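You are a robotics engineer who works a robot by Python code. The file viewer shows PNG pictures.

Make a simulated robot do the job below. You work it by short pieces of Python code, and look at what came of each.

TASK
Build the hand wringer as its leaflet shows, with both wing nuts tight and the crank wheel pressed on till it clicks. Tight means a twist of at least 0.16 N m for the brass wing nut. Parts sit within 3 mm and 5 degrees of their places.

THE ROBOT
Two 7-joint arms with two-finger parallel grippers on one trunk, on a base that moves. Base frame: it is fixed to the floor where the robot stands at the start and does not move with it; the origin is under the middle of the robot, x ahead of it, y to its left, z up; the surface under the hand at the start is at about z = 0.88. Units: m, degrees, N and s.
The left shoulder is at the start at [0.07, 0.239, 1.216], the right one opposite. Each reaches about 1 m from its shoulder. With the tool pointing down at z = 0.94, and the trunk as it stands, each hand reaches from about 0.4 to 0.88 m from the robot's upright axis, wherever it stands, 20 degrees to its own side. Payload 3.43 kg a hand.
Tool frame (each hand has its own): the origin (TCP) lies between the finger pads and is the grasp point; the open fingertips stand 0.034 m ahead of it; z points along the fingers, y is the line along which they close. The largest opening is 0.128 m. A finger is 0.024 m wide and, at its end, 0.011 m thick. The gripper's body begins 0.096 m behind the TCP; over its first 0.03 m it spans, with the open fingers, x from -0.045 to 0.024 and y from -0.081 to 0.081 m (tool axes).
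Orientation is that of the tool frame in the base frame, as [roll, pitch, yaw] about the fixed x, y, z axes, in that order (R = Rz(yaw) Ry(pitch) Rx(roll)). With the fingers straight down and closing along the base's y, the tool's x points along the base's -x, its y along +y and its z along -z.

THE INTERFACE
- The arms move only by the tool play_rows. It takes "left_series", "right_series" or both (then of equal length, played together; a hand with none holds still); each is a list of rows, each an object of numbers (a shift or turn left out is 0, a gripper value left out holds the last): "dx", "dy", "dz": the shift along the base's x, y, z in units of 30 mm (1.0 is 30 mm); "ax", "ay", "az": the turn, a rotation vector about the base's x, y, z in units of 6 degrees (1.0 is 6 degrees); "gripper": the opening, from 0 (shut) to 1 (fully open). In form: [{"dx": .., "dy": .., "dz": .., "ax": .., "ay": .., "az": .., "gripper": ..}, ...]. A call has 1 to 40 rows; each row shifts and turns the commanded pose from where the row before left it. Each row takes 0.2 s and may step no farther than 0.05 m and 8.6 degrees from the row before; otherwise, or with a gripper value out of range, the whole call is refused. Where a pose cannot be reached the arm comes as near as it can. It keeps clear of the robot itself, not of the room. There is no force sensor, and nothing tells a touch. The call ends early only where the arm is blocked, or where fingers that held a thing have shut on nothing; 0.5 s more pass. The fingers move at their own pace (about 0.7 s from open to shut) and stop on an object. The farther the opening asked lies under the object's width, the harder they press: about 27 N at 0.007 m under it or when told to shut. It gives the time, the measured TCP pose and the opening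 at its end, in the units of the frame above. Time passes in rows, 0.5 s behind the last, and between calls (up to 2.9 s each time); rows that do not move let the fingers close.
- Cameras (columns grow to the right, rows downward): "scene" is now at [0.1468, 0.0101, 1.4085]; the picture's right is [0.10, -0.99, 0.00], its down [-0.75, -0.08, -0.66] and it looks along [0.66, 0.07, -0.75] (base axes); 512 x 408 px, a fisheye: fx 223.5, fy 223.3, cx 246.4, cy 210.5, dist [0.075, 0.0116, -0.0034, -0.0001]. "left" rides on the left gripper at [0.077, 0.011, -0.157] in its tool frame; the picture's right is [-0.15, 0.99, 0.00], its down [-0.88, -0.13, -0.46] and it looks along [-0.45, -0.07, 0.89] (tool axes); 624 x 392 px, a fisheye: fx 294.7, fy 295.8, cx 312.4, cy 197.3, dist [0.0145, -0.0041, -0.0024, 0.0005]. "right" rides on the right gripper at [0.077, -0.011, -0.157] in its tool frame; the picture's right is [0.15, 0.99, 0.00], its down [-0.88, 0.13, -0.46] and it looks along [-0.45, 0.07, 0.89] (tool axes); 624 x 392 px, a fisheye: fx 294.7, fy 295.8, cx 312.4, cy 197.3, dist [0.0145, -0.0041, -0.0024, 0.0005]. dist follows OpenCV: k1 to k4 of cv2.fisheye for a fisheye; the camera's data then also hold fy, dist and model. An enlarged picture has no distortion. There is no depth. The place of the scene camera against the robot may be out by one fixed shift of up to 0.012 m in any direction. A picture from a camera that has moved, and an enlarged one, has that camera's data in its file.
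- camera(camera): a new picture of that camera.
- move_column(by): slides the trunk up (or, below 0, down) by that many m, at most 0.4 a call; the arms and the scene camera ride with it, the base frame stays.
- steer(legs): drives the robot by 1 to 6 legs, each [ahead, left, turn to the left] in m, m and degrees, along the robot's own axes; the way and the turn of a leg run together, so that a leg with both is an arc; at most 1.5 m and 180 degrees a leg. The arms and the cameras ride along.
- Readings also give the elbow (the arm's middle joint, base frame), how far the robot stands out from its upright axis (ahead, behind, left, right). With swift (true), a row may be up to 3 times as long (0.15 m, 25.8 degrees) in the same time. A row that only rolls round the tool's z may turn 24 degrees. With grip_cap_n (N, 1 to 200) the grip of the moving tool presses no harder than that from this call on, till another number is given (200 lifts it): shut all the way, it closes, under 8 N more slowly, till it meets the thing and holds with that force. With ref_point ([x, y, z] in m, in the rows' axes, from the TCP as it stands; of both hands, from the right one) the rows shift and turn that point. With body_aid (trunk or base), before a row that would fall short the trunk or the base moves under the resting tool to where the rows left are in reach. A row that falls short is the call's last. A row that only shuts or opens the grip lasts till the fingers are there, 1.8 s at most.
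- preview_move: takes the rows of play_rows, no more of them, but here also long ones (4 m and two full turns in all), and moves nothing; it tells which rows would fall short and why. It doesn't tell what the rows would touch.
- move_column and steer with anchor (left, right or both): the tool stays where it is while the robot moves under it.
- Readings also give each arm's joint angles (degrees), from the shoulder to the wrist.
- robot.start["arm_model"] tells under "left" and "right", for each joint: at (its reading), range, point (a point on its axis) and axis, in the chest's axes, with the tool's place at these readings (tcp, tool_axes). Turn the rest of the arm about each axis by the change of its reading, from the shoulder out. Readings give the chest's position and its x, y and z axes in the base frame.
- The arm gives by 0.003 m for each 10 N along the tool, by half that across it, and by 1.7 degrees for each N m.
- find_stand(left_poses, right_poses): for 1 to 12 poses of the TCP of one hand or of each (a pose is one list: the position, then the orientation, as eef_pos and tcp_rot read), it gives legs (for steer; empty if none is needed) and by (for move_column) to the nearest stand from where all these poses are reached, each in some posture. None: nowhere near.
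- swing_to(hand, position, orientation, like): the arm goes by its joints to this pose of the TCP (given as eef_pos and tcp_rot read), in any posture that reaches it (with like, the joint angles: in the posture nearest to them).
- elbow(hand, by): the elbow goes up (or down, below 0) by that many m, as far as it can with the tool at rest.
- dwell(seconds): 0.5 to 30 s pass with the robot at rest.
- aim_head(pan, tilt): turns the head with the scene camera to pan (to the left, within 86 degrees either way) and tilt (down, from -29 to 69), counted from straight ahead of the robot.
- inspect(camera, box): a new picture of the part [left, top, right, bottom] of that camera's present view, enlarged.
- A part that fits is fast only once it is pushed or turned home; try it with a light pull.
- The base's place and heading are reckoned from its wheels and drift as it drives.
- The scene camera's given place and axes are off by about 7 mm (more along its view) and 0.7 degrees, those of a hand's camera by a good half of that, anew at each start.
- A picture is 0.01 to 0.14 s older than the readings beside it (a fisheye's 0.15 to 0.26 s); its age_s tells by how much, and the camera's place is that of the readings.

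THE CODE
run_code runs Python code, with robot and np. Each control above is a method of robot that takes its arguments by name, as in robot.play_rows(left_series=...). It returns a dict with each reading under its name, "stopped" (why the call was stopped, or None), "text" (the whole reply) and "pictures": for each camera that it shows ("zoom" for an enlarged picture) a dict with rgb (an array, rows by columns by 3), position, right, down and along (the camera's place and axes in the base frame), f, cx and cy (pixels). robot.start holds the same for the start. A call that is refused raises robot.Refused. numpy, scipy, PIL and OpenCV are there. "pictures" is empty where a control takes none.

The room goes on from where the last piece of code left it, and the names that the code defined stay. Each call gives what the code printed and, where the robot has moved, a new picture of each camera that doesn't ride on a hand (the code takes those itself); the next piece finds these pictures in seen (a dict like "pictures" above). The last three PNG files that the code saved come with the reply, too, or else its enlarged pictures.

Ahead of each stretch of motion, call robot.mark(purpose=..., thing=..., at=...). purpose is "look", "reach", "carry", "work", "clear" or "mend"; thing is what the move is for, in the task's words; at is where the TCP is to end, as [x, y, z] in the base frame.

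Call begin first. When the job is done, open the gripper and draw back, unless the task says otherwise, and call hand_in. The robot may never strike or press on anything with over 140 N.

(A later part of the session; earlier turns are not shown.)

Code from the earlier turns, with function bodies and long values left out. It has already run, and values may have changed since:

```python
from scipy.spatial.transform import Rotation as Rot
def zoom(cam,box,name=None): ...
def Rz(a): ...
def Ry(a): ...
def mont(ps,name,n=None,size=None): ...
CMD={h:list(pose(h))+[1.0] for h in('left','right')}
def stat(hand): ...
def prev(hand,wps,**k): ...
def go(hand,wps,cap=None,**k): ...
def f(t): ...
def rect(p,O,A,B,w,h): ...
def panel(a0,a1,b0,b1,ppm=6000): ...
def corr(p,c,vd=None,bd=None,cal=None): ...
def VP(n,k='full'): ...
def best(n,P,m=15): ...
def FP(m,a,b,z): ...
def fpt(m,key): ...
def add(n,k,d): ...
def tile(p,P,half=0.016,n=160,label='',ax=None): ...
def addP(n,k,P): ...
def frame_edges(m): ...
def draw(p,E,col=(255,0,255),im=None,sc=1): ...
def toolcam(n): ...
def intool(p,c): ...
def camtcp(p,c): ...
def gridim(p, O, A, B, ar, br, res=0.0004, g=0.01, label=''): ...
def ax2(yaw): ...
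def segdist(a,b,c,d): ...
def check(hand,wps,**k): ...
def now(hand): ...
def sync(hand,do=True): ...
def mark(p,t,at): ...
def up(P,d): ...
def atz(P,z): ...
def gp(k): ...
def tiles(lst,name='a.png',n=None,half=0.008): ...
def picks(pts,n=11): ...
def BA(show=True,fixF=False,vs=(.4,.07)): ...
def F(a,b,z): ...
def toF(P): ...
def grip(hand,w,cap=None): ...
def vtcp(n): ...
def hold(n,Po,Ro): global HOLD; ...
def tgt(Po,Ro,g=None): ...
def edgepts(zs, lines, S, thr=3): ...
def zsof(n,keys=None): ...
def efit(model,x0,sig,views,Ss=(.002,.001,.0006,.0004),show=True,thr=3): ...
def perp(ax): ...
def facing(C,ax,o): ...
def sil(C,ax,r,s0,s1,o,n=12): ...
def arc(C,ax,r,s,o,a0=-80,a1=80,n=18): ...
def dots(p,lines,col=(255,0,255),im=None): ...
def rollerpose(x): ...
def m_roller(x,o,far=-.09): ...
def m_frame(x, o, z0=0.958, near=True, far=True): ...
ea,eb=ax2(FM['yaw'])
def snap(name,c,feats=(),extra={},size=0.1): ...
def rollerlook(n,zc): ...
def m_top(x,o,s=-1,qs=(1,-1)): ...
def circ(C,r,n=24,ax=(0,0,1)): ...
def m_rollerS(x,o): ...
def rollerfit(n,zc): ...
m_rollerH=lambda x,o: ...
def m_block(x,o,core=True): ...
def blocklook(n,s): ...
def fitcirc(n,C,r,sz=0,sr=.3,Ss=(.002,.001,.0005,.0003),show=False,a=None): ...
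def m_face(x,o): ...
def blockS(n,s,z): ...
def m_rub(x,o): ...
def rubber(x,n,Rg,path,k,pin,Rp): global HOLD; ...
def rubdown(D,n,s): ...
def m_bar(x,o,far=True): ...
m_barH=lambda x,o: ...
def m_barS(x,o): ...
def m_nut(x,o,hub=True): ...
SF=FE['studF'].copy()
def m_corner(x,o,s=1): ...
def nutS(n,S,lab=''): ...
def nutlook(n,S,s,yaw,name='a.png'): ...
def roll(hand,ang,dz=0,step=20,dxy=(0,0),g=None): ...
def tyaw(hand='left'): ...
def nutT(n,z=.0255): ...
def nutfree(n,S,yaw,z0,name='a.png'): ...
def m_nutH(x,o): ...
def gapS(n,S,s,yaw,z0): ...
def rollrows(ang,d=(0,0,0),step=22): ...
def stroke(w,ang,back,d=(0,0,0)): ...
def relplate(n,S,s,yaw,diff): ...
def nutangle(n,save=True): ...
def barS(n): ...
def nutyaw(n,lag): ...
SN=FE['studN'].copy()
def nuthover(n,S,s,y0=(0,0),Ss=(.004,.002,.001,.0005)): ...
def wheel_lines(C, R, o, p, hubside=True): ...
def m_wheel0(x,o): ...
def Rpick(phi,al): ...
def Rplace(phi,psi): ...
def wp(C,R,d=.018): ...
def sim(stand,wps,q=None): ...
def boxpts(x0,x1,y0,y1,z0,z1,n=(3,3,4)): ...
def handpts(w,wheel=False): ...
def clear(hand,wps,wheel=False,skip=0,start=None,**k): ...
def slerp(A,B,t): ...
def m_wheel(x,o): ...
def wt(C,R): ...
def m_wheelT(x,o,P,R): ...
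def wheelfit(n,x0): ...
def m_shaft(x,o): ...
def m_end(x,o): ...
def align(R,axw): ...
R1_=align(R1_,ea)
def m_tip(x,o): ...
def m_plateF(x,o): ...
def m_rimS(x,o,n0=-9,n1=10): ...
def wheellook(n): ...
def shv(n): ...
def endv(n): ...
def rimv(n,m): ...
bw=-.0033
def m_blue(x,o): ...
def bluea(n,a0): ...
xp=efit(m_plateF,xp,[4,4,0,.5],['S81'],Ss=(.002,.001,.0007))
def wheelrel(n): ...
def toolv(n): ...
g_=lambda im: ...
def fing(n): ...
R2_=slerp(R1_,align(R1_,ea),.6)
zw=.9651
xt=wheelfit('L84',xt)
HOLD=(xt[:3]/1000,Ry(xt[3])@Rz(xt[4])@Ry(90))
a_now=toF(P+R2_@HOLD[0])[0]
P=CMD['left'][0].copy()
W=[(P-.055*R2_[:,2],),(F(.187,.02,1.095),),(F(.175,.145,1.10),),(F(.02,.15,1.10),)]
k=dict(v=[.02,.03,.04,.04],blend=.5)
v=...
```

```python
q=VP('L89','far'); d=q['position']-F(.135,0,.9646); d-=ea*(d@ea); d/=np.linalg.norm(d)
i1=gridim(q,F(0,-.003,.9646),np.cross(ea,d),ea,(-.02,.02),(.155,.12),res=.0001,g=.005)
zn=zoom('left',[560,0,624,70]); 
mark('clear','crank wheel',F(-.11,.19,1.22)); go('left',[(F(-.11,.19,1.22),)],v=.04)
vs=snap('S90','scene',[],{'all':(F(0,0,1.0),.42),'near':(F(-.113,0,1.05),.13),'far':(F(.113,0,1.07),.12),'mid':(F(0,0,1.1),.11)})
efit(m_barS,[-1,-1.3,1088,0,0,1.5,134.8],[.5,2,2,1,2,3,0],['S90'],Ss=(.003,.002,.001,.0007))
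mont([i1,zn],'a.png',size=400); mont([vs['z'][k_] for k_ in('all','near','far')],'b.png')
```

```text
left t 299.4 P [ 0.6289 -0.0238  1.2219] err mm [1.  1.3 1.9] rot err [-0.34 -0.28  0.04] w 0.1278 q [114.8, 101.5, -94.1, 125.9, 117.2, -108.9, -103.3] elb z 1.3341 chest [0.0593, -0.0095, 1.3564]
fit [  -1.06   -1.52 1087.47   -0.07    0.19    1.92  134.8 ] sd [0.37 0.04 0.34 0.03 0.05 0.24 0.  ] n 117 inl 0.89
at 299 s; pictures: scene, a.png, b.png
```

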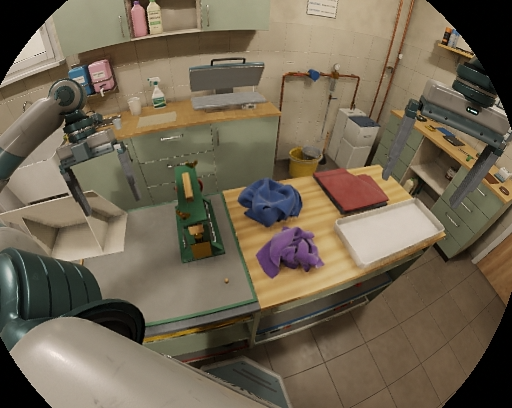

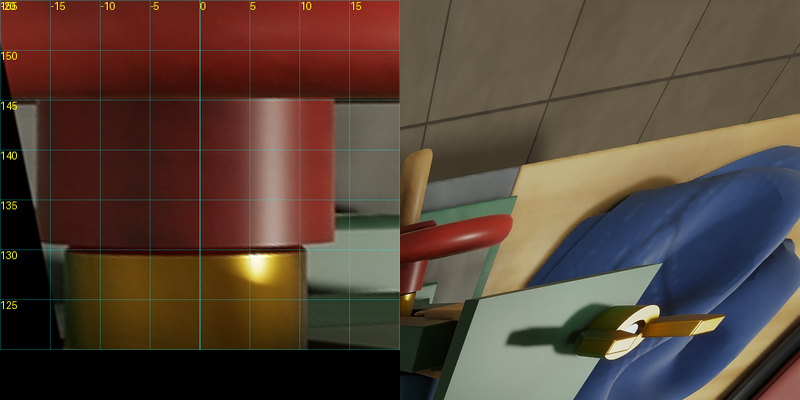

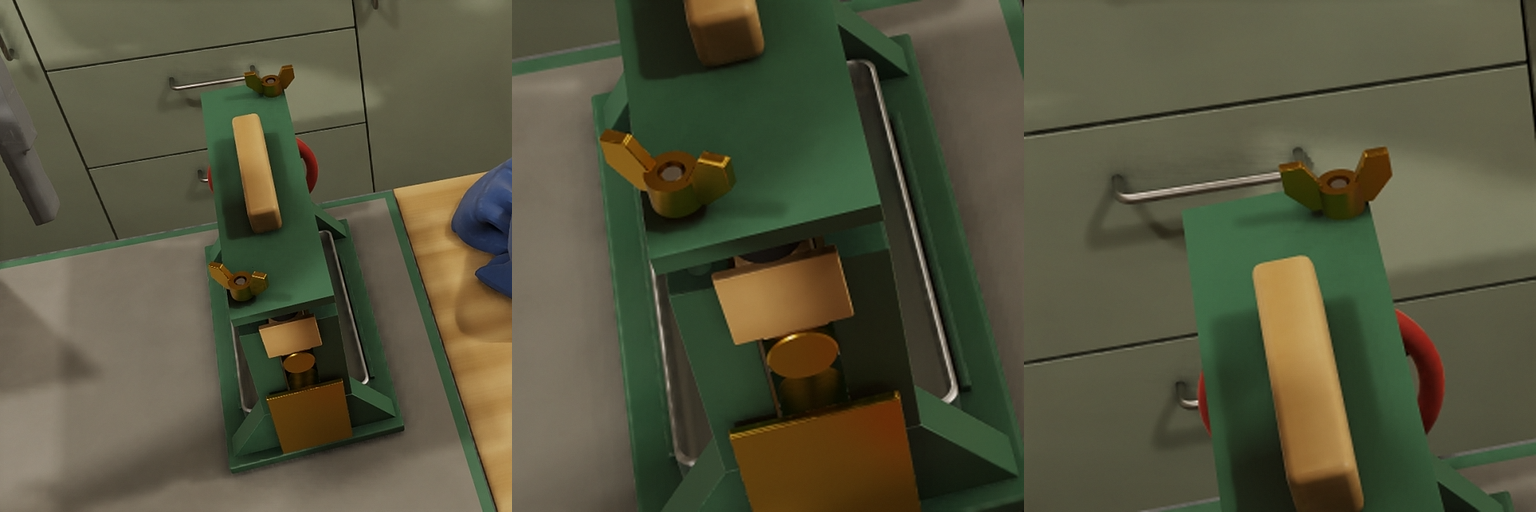

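```python
for S,yw in((SF,75.5),(SN,41.8)): efit(m_nut,[*(up(S-.0009*ea-.0018*eb,.0005)*1000),yw,0,0,10.15],[.3,1,1,4,0,0,0],['S90'],Ss=(.002,.001,.0007))
vs=snap('S90','scene',[],{'tray':(F(0,0,.92),.24)})
gridim(VP('S90','tray'),F(-.001,-.002,.9212),eb,ea,(.08,-.08),(.12,-.12),res=.0004,g=.05).save('a.png')
```

```text
fit [ 784.52 -295.68 1101.37   75.36    0.      0.     10.15] sd [0.29 0.12 0.21 0.6  0.   0.   0.  ] n 84 inl 0.64
fit [ 576.8  -184.29 1101.63   41.68    0.      0.     10.15] sd [0.28 0.09 0.31 0.4  0.   0.   0.  ] n 83 inl 0.6
at 299 s; pictures: a.png
```

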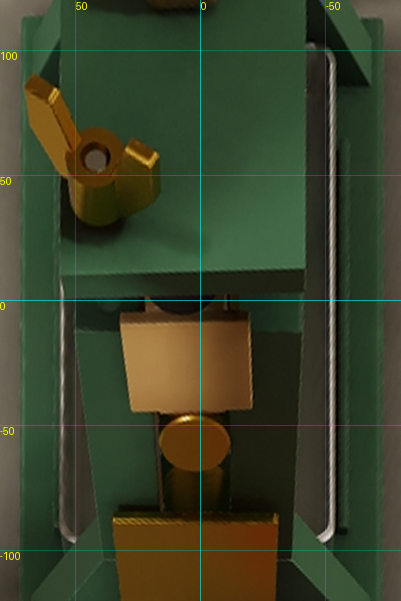

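```python
ims=[]
for n,k_ in(('L89','mid'),('L6','tray')):
    ims+=[g_(gridim(VP(n,k_),F(0,0,.9218),eb,ea,(.075,.035),(.115,.08),res=.0001,g=.005,label=n)),g_(gridim(VP(n,k_),F(0,0,.9218),eb,ea,(.075,.035),(-.085,-.12),res=.0001,g=.005,label=n))]
mont(ims,'a.png')
mont([g_(gridim(VP(n),F(0,0,.9218),ea,eb,(-.13,.13),(.08,.03),res=.0002,g=.005,label=n)) for n in('L18','L22')],'b.png',n=1)
```

```text
at 299 s; pictures: a.png, b.png
```

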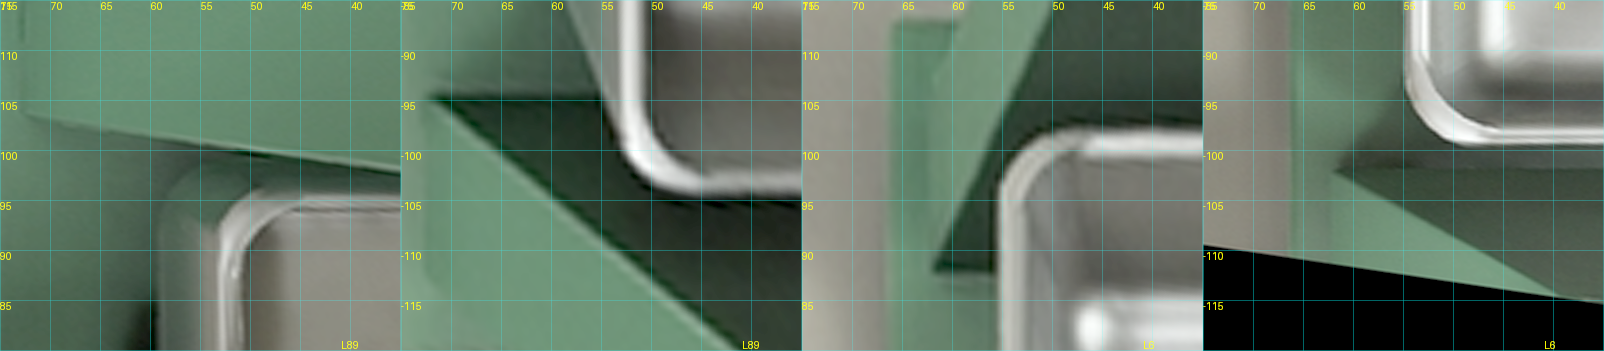

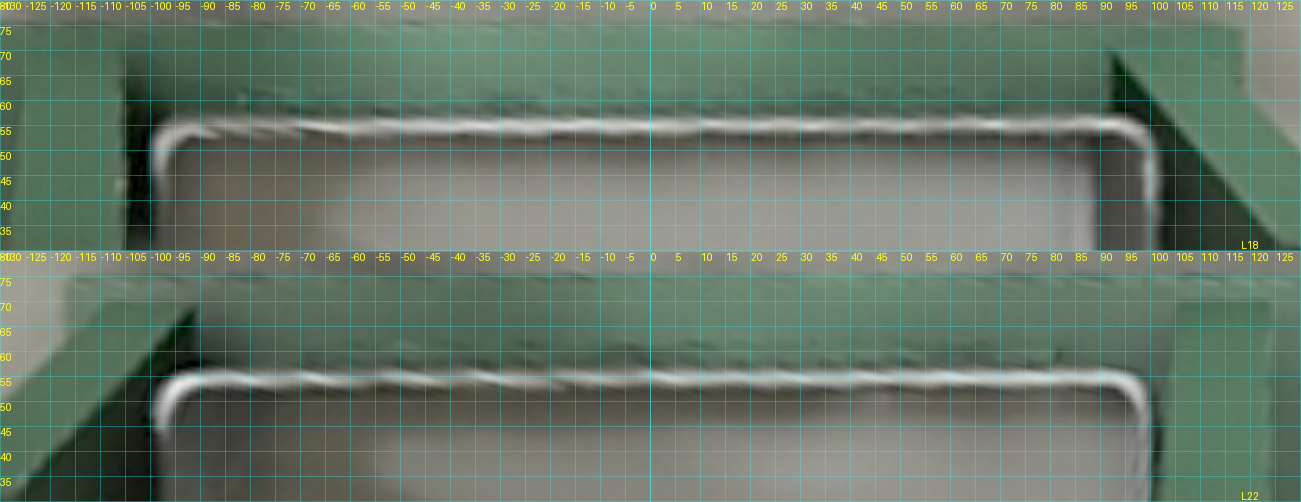

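Request:
hand_in()

```text
Handed in.
```

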